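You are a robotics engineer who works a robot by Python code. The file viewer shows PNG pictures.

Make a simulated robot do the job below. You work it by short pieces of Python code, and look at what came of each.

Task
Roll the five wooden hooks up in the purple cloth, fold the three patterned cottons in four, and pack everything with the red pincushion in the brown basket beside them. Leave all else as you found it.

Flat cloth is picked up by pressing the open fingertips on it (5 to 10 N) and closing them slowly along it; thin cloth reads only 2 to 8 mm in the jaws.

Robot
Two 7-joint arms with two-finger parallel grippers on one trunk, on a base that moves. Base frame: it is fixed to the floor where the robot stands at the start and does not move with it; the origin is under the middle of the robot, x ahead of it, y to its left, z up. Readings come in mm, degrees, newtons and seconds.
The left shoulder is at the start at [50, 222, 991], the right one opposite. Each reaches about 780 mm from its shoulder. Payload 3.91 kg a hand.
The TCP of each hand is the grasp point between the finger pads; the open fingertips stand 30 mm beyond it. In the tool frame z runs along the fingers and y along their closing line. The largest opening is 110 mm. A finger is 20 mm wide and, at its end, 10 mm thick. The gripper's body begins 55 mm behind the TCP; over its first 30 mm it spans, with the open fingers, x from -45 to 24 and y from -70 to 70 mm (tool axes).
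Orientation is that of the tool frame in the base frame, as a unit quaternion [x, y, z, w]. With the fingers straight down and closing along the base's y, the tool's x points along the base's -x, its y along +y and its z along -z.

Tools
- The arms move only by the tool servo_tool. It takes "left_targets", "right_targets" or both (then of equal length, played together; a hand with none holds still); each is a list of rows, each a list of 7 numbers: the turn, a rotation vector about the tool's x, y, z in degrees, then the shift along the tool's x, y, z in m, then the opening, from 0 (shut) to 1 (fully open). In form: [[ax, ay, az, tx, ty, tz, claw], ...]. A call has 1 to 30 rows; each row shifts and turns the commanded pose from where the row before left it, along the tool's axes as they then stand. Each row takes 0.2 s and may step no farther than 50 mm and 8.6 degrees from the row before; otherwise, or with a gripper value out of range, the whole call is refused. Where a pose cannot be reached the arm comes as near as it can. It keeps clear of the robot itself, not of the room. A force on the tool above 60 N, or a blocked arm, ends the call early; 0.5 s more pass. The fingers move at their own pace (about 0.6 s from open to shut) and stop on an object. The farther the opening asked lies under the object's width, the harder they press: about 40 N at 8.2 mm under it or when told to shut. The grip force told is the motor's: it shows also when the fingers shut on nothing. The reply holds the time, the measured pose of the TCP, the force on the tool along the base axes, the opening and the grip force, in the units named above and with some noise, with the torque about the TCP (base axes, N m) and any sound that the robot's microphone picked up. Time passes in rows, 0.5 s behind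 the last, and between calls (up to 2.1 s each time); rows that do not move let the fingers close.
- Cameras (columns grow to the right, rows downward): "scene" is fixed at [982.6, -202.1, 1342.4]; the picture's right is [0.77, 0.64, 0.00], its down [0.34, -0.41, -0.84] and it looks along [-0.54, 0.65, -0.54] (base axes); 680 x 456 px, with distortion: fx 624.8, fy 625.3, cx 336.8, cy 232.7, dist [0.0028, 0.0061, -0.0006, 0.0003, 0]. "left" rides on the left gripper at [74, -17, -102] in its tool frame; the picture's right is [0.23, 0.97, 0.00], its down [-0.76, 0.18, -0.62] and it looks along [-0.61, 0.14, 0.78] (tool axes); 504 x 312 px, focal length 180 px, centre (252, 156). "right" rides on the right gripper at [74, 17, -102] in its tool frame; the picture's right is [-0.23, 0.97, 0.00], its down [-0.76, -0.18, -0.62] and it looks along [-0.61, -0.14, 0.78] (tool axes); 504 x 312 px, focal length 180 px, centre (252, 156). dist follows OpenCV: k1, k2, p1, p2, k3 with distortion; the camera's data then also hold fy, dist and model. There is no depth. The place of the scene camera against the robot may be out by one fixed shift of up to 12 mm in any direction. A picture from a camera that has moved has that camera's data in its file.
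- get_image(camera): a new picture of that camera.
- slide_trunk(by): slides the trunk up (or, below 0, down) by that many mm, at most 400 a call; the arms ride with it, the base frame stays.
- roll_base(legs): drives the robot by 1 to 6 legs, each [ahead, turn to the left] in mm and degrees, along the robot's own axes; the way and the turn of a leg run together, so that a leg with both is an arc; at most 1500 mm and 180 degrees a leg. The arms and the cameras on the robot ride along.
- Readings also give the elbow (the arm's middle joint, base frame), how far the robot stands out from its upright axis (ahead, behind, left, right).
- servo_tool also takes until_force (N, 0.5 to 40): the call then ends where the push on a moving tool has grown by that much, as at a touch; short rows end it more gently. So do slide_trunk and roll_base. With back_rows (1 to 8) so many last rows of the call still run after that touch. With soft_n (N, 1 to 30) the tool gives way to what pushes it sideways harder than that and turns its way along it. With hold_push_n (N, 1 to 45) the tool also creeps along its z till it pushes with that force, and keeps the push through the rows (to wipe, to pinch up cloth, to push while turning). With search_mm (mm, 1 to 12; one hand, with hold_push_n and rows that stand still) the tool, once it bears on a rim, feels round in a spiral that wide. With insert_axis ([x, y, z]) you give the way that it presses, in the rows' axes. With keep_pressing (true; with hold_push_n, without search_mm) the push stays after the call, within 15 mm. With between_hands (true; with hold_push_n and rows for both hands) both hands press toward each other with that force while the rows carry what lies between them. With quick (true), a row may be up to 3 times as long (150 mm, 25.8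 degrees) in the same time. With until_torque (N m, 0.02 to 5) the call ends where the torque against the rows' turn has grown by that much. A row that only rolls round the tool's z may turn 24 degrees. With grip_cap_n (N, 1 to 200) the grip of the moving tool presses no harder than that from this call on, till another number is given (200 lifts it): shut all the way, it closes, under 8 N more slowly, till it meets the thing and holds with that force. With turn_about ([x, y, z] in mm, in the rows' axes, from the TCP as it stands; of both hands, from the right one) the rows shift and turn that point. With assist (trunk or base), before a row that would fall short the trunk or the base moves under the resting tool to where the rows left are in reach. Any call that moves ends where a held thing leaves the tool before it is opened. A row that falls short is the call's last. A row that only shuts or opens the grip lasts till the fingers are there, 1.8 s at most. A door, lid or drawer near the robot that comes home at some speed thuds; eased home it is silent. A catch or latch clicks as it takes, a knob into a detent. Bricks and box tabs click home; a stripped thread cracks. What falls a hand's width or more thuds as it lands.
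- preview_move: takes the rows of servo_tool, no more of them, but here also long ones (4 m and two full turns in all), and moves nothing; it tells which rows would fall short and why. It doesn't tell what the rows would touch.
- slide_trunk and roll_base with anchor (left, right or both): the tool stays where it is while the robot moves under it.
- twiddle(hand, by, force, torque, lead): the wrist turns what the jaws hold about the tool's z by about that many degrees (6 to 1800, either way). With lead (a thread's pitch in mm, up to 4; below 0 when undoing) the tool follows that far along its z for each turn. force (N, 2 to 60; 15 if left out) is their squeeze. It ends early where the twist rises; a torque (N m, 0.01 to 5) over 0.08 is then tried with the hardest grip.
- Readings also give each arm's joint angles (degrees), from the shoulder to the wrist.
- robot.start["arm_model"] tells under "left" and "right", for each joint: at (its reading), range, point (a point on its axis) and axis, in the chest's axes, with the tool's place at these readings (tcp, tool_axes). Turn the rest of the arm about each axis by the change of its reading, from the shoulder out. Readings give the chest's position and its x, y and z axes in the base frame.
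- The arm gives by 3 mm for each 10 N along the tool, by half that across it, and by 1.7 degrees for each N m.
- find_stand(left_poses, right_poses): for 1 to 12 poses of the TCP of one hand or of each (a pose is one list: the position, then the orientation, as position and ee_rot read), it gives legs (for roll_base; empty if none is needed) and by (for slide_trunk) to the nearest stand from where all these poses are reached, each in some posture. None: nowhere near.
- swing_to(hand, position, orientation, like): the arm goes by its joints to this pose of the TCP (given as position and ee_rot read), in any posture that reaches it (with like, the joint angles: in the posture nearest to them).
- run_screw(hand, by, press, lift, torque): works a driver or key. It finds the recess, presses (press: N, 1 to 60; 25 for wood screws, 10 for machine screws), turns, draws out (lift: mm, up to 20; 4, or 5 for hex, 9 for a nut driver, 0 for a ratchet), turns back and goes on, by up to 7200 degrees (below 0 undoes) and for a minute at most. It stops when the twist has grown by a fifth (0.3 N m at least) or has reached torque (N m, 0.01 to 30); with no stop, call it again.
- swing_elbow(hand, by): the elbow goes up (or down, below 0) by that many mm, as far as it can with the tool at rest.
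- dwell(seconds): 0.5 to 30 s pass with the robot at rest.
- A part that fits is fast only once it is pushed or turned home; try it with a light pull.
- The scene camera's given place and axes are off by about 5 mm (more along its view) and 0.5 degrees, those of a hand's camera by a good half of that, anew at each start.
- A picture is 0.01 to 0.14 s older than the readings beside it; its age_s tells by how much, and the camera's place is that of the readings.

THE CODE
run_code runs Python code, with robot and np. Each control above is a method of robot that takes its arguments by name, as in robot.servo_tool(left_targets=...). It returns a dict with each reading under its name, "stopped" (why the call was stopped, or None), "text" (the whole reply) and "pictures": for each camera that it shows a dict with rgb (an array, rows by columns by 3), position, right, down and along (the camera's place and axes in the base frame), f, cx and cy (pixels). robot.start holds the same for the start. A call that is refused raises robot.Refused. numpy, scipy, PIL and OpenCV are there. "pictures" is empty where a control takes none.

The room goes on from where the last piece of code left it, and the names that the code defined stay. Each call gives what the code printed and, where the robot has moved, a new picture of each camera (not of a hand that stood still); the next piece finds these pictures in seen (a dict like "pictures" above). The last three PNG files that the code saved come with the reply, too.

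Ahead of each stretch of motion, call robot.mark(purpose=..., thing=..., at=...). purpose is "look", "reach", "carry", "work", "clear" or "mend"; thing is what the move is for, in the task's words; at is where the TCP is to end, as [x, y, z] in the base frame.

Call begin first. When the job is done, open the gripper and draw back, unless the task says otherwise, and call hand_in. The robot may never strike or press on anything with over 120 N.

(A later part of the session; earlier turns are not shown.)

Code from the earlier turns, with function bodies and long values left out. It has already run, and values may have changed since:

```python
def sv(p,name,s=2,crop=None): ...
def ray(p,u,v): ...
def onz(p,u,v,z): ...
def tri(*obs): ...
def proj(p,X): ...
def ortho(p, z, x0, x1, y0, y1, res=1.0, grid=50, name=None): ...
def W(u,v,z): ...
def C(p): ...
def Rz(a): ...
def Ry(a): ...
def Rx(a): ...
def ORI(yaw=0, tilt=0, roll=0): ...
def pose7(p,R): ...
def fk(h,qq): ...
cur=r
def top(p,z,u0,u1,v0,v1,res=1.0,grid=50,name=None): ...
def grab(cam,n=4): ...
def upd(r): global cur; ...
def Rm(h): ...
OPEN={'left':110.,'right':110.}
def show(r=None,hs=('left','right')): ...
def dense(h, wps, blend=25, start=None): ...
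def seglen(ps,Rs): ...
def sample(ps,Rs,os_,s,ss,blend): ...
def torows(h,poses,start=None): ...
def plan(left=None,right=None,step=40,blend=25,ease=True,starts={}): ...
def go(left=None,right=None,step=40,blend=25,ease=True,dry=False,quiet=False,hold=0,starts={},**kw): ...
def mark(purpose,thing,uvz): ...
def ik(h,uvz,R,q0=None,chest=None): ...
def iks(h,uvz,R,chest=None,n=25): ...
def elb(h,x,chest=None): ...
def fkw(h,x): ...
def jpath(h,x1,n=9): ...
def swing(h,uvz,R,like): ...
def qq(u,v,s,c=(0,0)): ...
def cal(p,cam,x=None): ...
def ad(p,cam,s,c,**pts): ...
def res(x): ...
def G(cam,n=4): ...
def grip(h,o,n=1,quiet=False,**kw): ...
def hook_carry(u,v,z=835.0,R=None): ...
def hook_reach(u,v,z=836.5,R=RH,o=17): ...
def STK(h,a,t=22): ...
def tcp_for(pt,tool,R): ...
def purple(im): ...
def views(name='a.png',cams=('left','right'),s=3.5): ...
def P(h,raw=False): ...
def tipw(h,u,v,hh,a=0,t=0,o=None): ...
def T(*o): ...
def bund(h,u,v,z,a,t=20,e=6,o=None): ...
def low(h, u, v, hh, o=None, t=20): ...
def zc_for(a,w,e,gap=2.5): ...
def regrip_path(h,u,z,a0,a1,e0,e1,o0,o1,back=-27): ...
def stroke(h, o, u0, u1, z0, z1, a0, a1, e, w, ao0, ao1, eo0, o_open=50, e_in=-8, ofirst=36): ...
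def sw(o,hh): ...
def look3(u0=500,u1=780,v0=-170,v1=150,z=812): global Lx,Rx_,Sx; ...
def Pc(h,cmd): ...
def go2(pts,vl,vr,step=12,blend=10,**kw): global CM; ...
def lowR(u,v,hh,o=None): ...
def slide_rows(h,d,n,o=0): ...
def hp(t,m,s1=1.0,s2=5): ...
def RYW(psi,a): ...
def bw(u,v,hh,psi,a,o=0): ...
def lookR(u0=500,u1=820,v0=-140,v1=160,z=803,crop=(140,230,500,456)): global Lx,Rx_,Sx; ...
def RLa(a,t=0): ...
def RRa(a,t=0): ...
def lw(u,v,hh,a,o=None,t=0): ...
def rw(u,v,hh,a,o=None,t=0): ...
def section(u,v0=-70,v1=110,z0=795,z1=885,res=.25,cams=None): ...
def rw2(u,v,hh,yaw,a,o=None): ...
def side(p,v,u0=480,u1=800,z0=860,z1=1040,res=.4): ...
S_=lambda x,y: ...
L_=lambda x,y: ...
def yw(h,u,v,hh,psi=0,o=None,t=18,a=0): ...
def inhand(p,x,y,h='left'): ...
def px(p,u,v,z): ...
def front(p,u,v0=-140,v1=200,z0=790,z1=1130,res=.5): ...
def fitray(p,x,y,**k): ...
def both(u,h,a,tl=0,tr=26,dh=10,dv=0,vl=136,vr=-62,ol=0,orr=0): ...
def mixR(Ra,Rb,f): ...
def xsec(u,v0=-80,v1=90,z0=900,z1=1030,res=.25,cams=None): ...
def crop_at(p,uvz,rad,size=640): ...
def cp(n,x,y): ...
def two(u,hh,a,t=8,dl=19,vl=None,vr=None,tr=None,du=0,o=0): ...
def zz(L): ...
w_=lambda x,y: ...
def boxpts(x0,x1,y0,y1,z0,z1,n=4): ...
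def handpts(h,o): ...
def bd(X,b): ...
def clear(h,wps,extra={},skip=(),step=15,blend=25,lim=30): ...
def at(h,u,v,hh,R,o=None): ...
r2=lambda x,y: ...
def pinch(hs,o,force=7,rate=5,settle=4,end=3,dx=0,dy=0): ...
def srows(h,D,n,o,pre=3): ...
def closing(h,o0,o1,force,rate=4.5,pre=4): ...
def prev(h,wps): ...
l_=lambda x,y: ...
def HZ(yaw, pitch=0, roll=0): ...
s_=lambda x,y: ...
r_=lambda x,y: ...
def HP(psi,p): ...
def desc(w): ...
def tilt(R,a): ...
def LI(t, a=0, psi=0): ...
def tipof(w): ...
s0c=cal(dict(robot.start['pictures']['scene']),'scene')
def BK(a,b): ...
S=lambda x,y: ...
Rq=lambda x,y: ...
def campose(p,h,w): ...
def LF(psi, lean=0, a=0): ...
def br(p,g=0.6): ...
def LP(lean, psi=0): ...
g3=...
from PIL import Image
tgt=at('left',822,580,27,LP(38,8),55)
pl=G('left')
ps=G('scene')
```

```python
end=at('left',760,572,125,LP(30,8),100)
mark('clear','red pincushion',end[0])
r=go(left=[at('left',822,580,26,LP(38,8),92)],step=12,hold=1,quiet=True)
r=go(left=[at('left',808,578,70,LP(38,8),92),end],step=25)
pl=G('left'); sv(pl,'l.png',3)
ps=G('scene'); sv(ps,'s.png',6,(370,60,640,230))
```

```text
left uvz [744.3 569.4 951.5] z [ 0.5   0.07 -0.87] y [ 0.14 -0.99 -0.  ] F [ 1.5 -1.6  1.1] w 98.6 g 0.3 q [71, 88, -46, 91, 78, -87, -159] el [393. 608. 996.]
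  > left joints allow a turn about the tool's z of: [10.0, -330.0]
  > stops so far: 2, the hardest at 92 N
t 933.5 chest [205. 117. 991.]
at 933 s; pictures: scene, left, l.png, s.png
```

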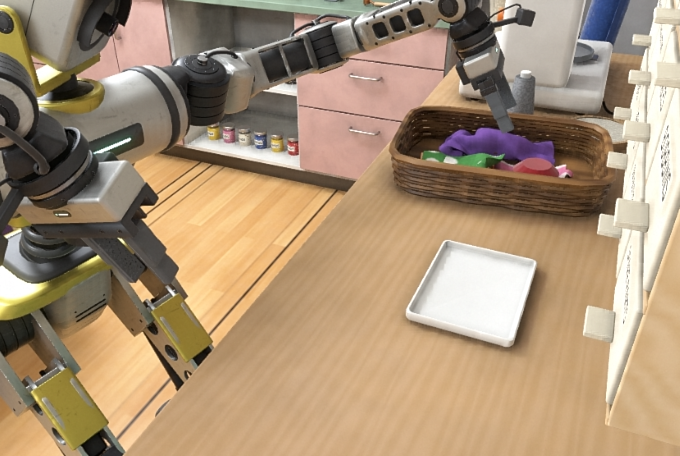

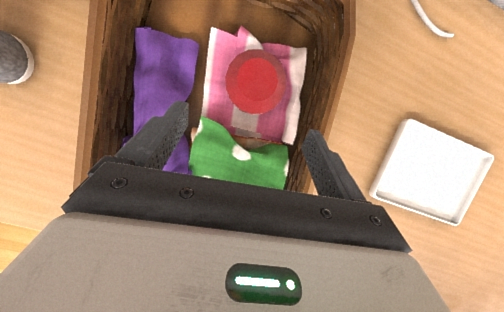

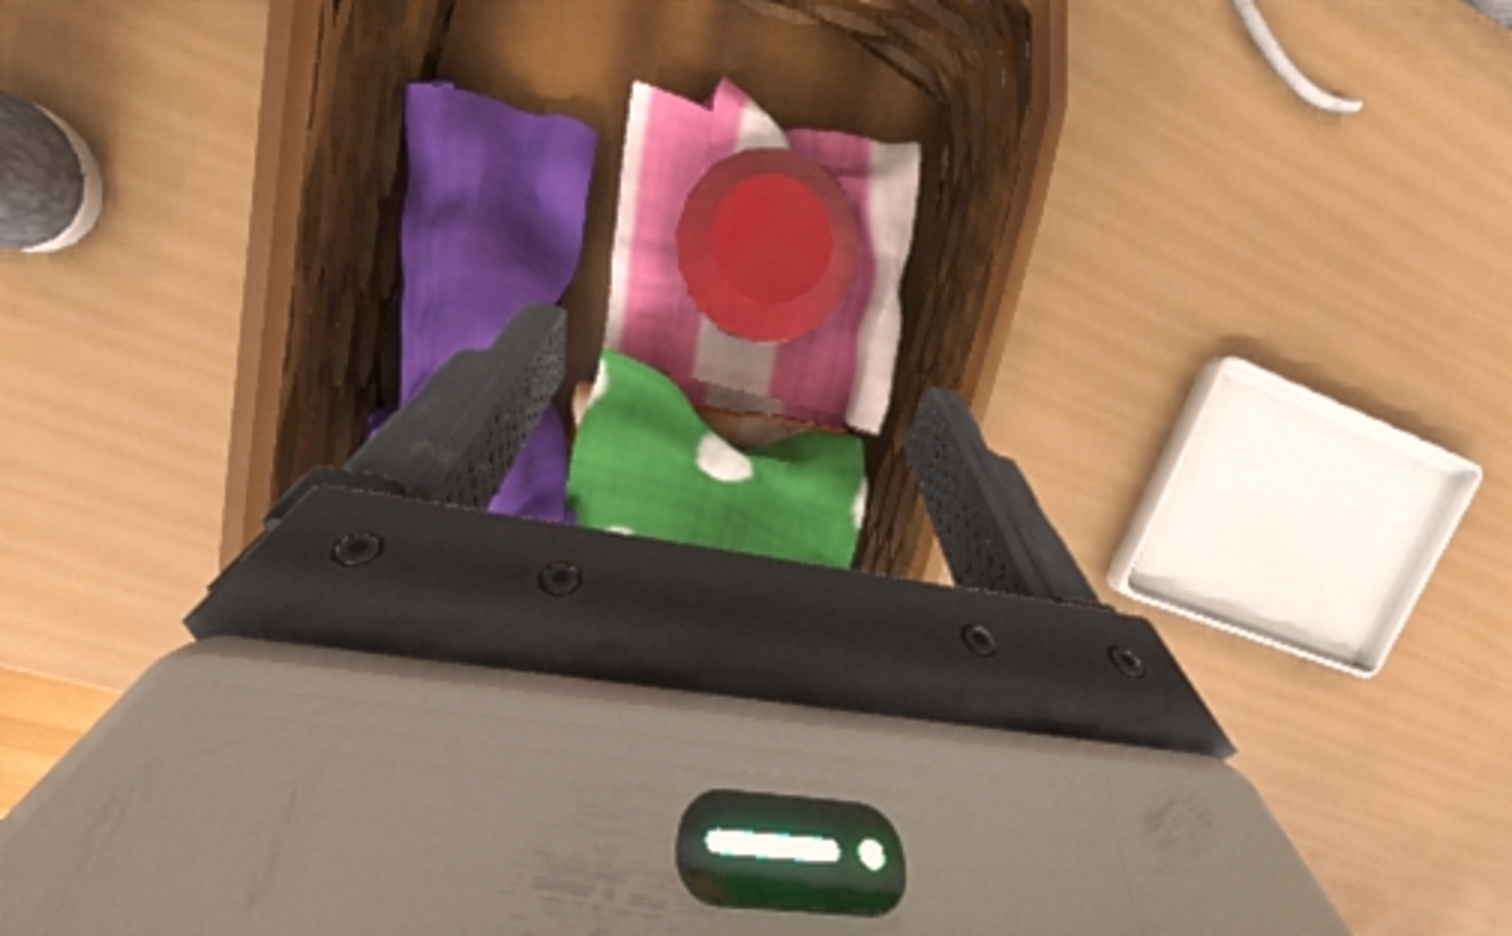

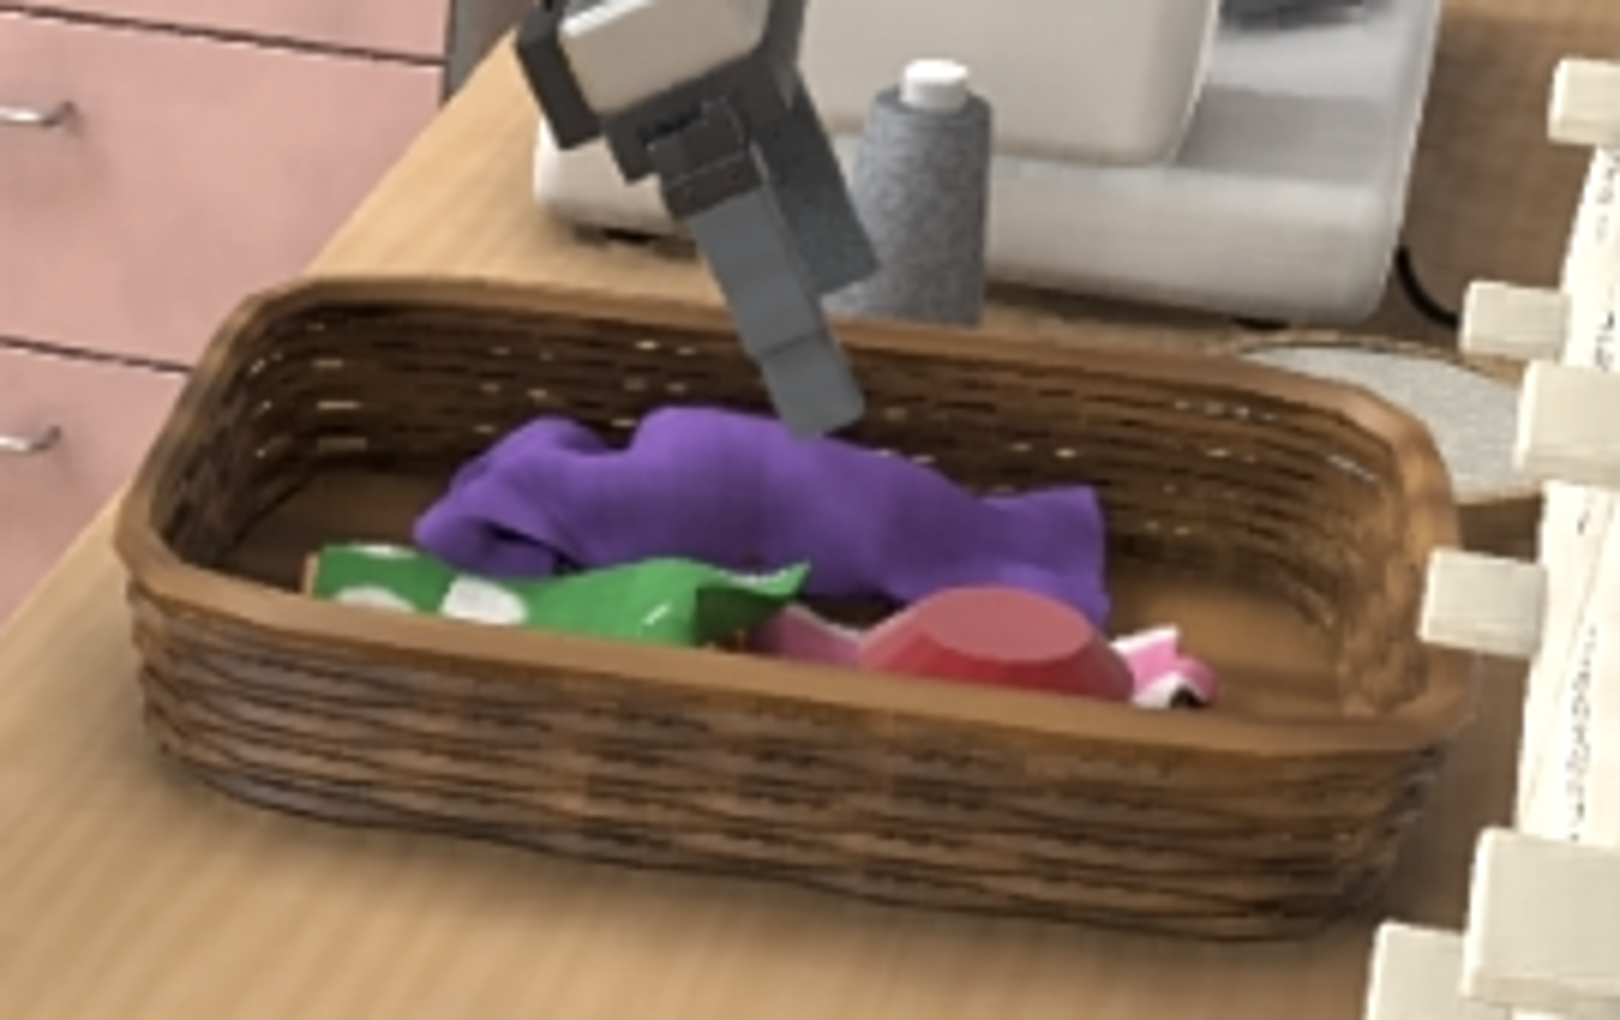

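```python
end=at('left',560,560,150,LP(15,8),110)
prev('left',[end])
mark('clear','brown basket',end[0])
r=go(left=[end],right=[(C(P('right')),Rm('right'),110)],step=35)
pl=G('left',6); sv(pl,'l.png',5,(90,0,420,210))
ps=G('scene'); sv(ps,'s.png',2.5)
sv(s0c,'s0.png',2.5)
```

```text
left every row is in reach
left uvz [553.  558.3 980.1] z [ 0.25  0.04 -0.97] y [ 0.14 -0.99 -0.  ] F [-0.1 -0.8  1.4] w 109.5 g 0.0 q [79, 114, -47, 114, 102, -104, -155] el [ 261.  617. 1024.]
right uvz [ 517.7 -100.1  997.3] z [ 0.24  0.34 -0.91] y [-0.97  0.   -0.25] F [-1.  -0.2 -0.7] w 109.8 g 0.1 q [140, 57, -109, 121, 127, -73, -44] el [ 274. -370. 1122.]
  > left joints allow a turn about the tool's z of: [10.0, -340.0]
  > right joints allow a turn about the tool's z of: [230.0, -130.0]
  > stops so far: 2, the hardest at 92 N
t 935.3 chest [205. 117. 990.]
at 935 s; pictures: scene, right, left, l.png, s.png, s0.png
```

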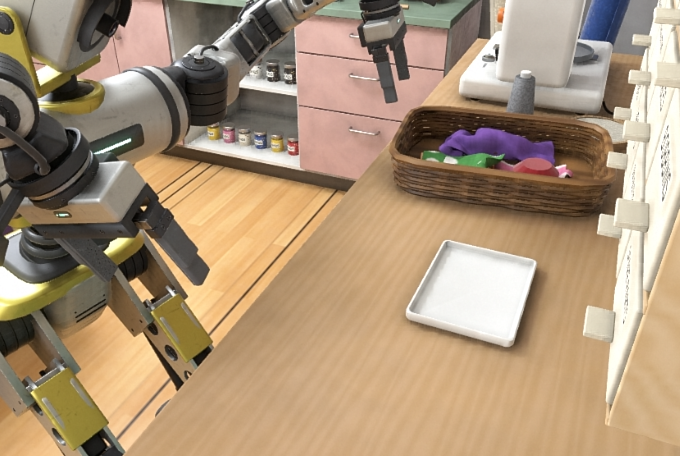

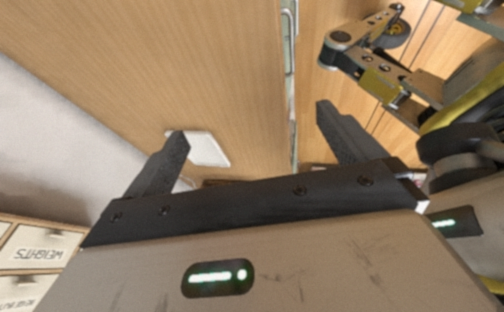

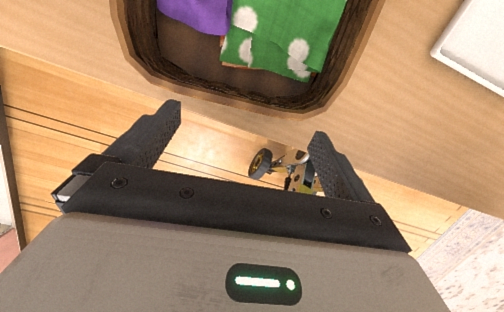

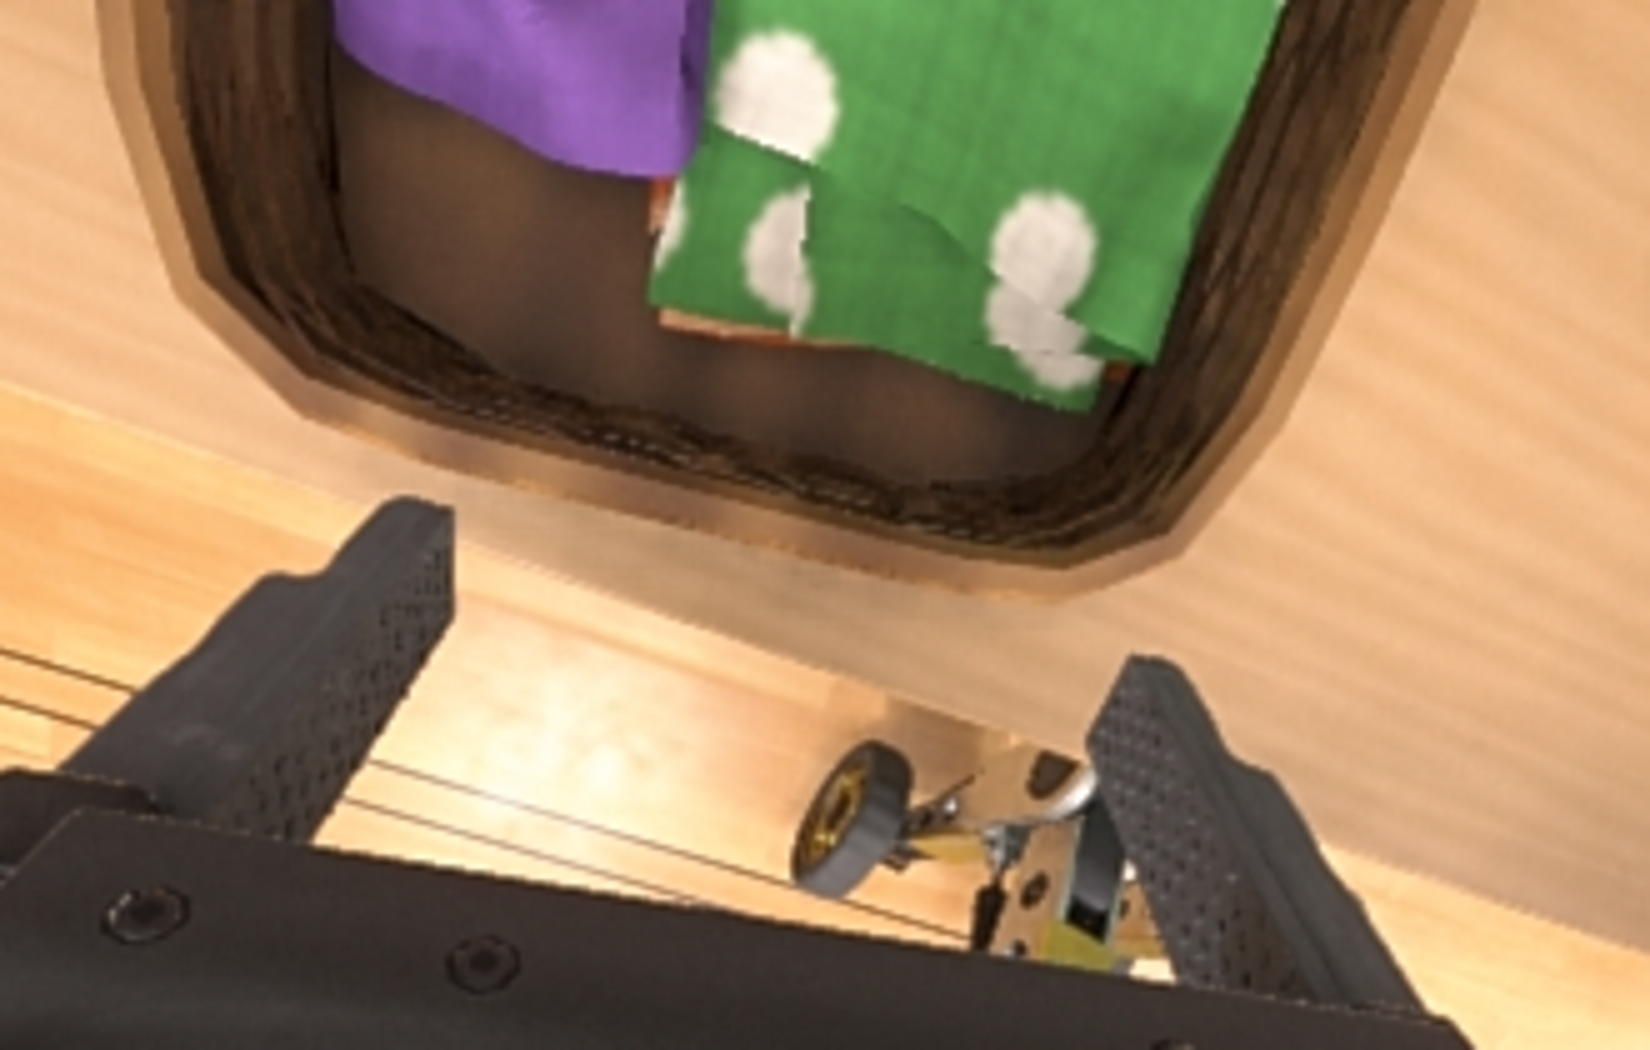

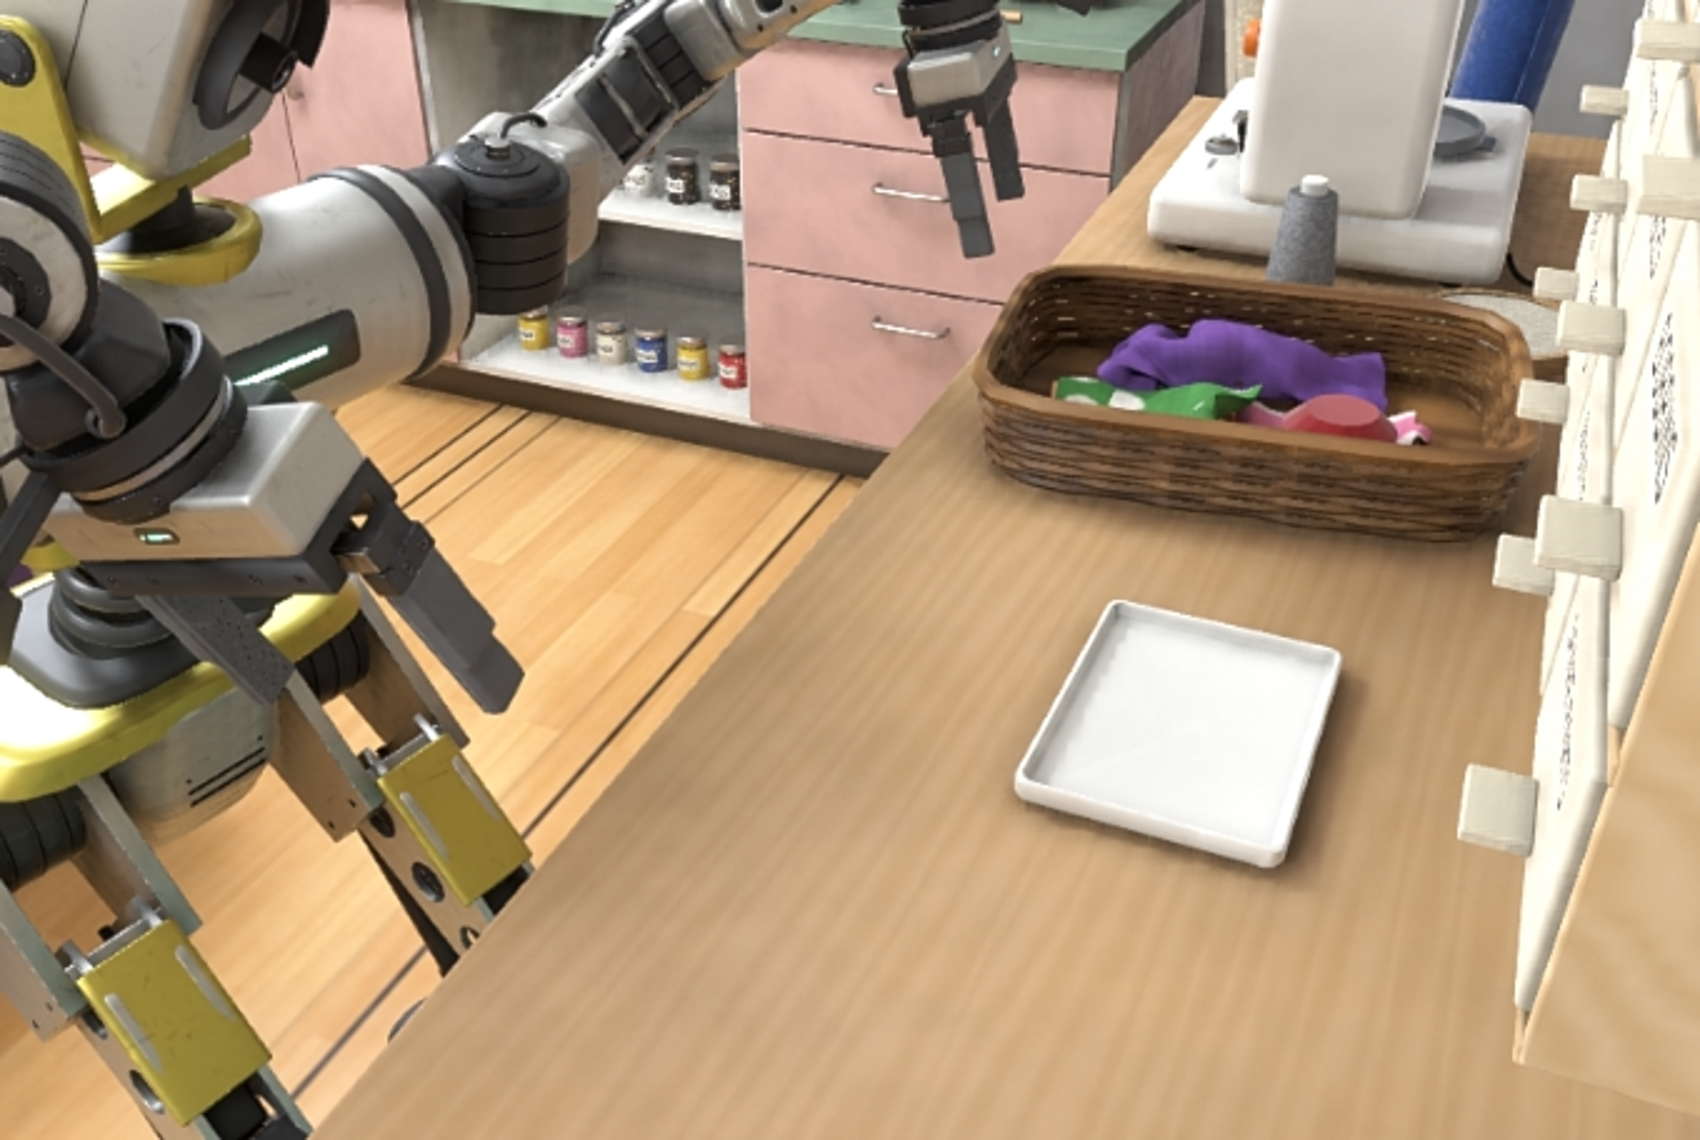

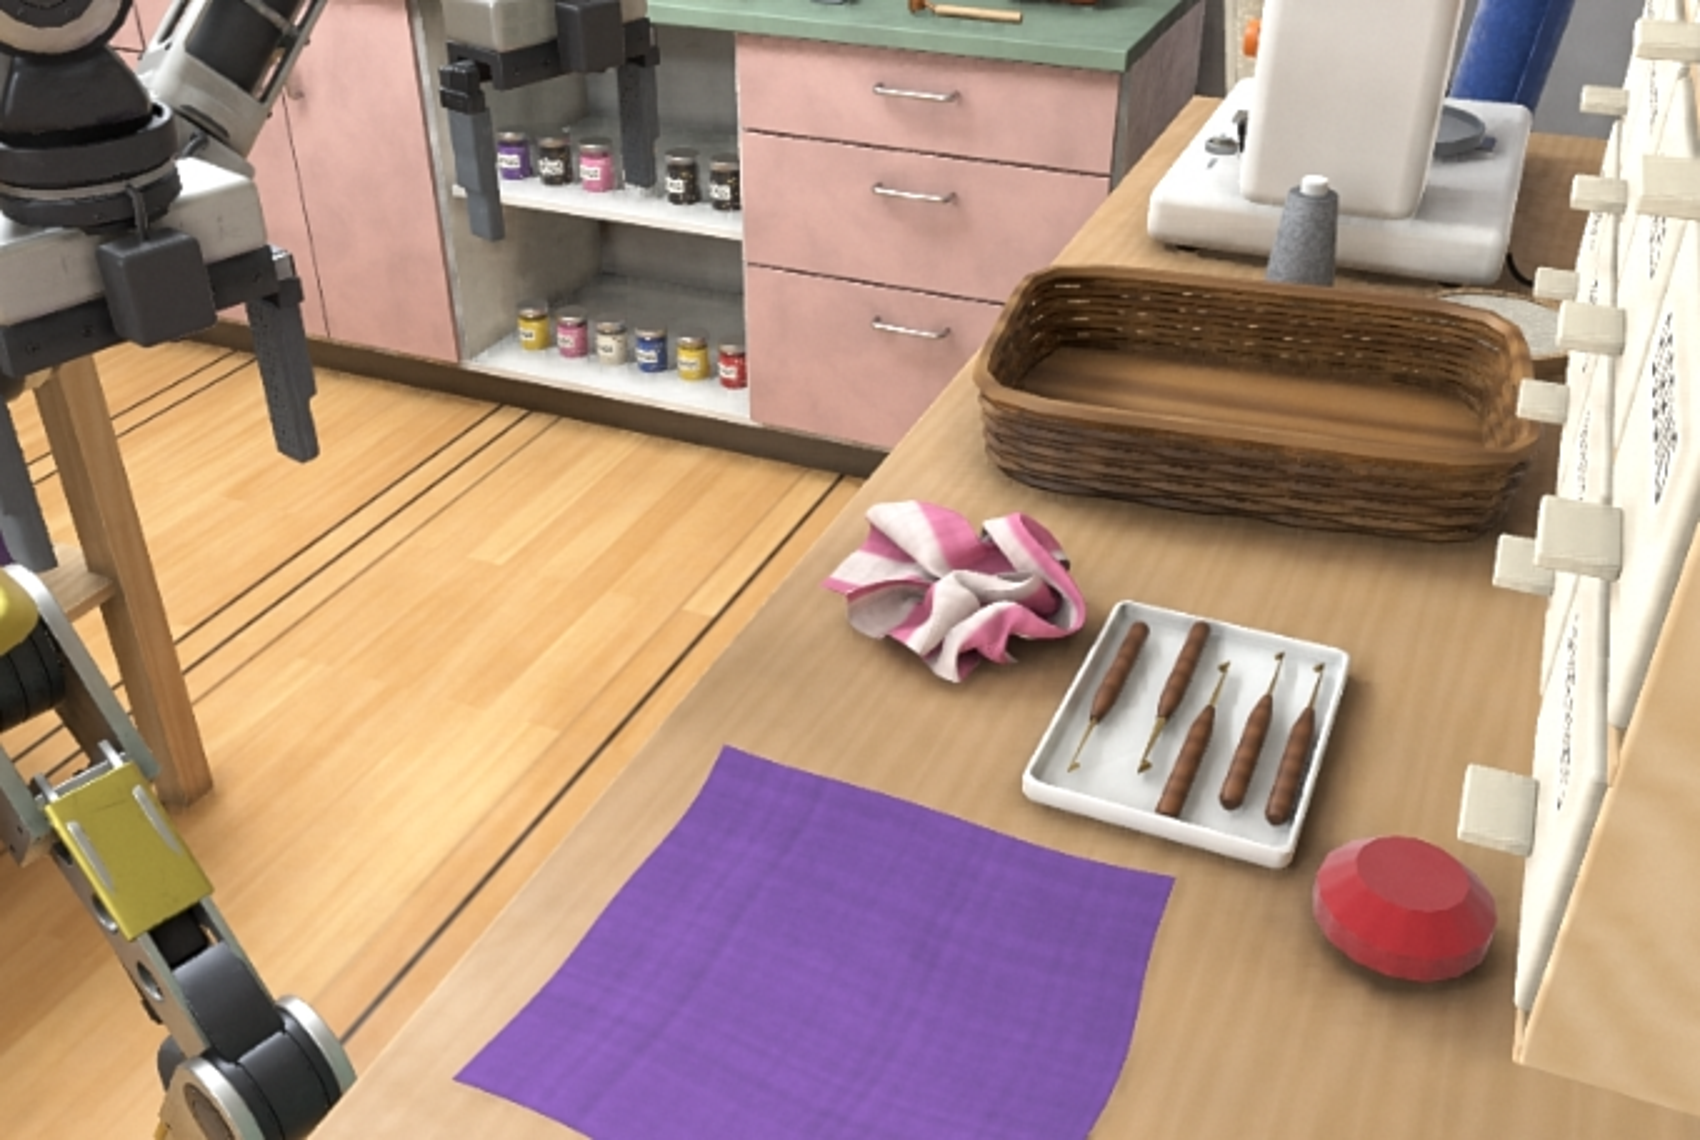

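Request:
hand_in()

```text
Handed in.
```

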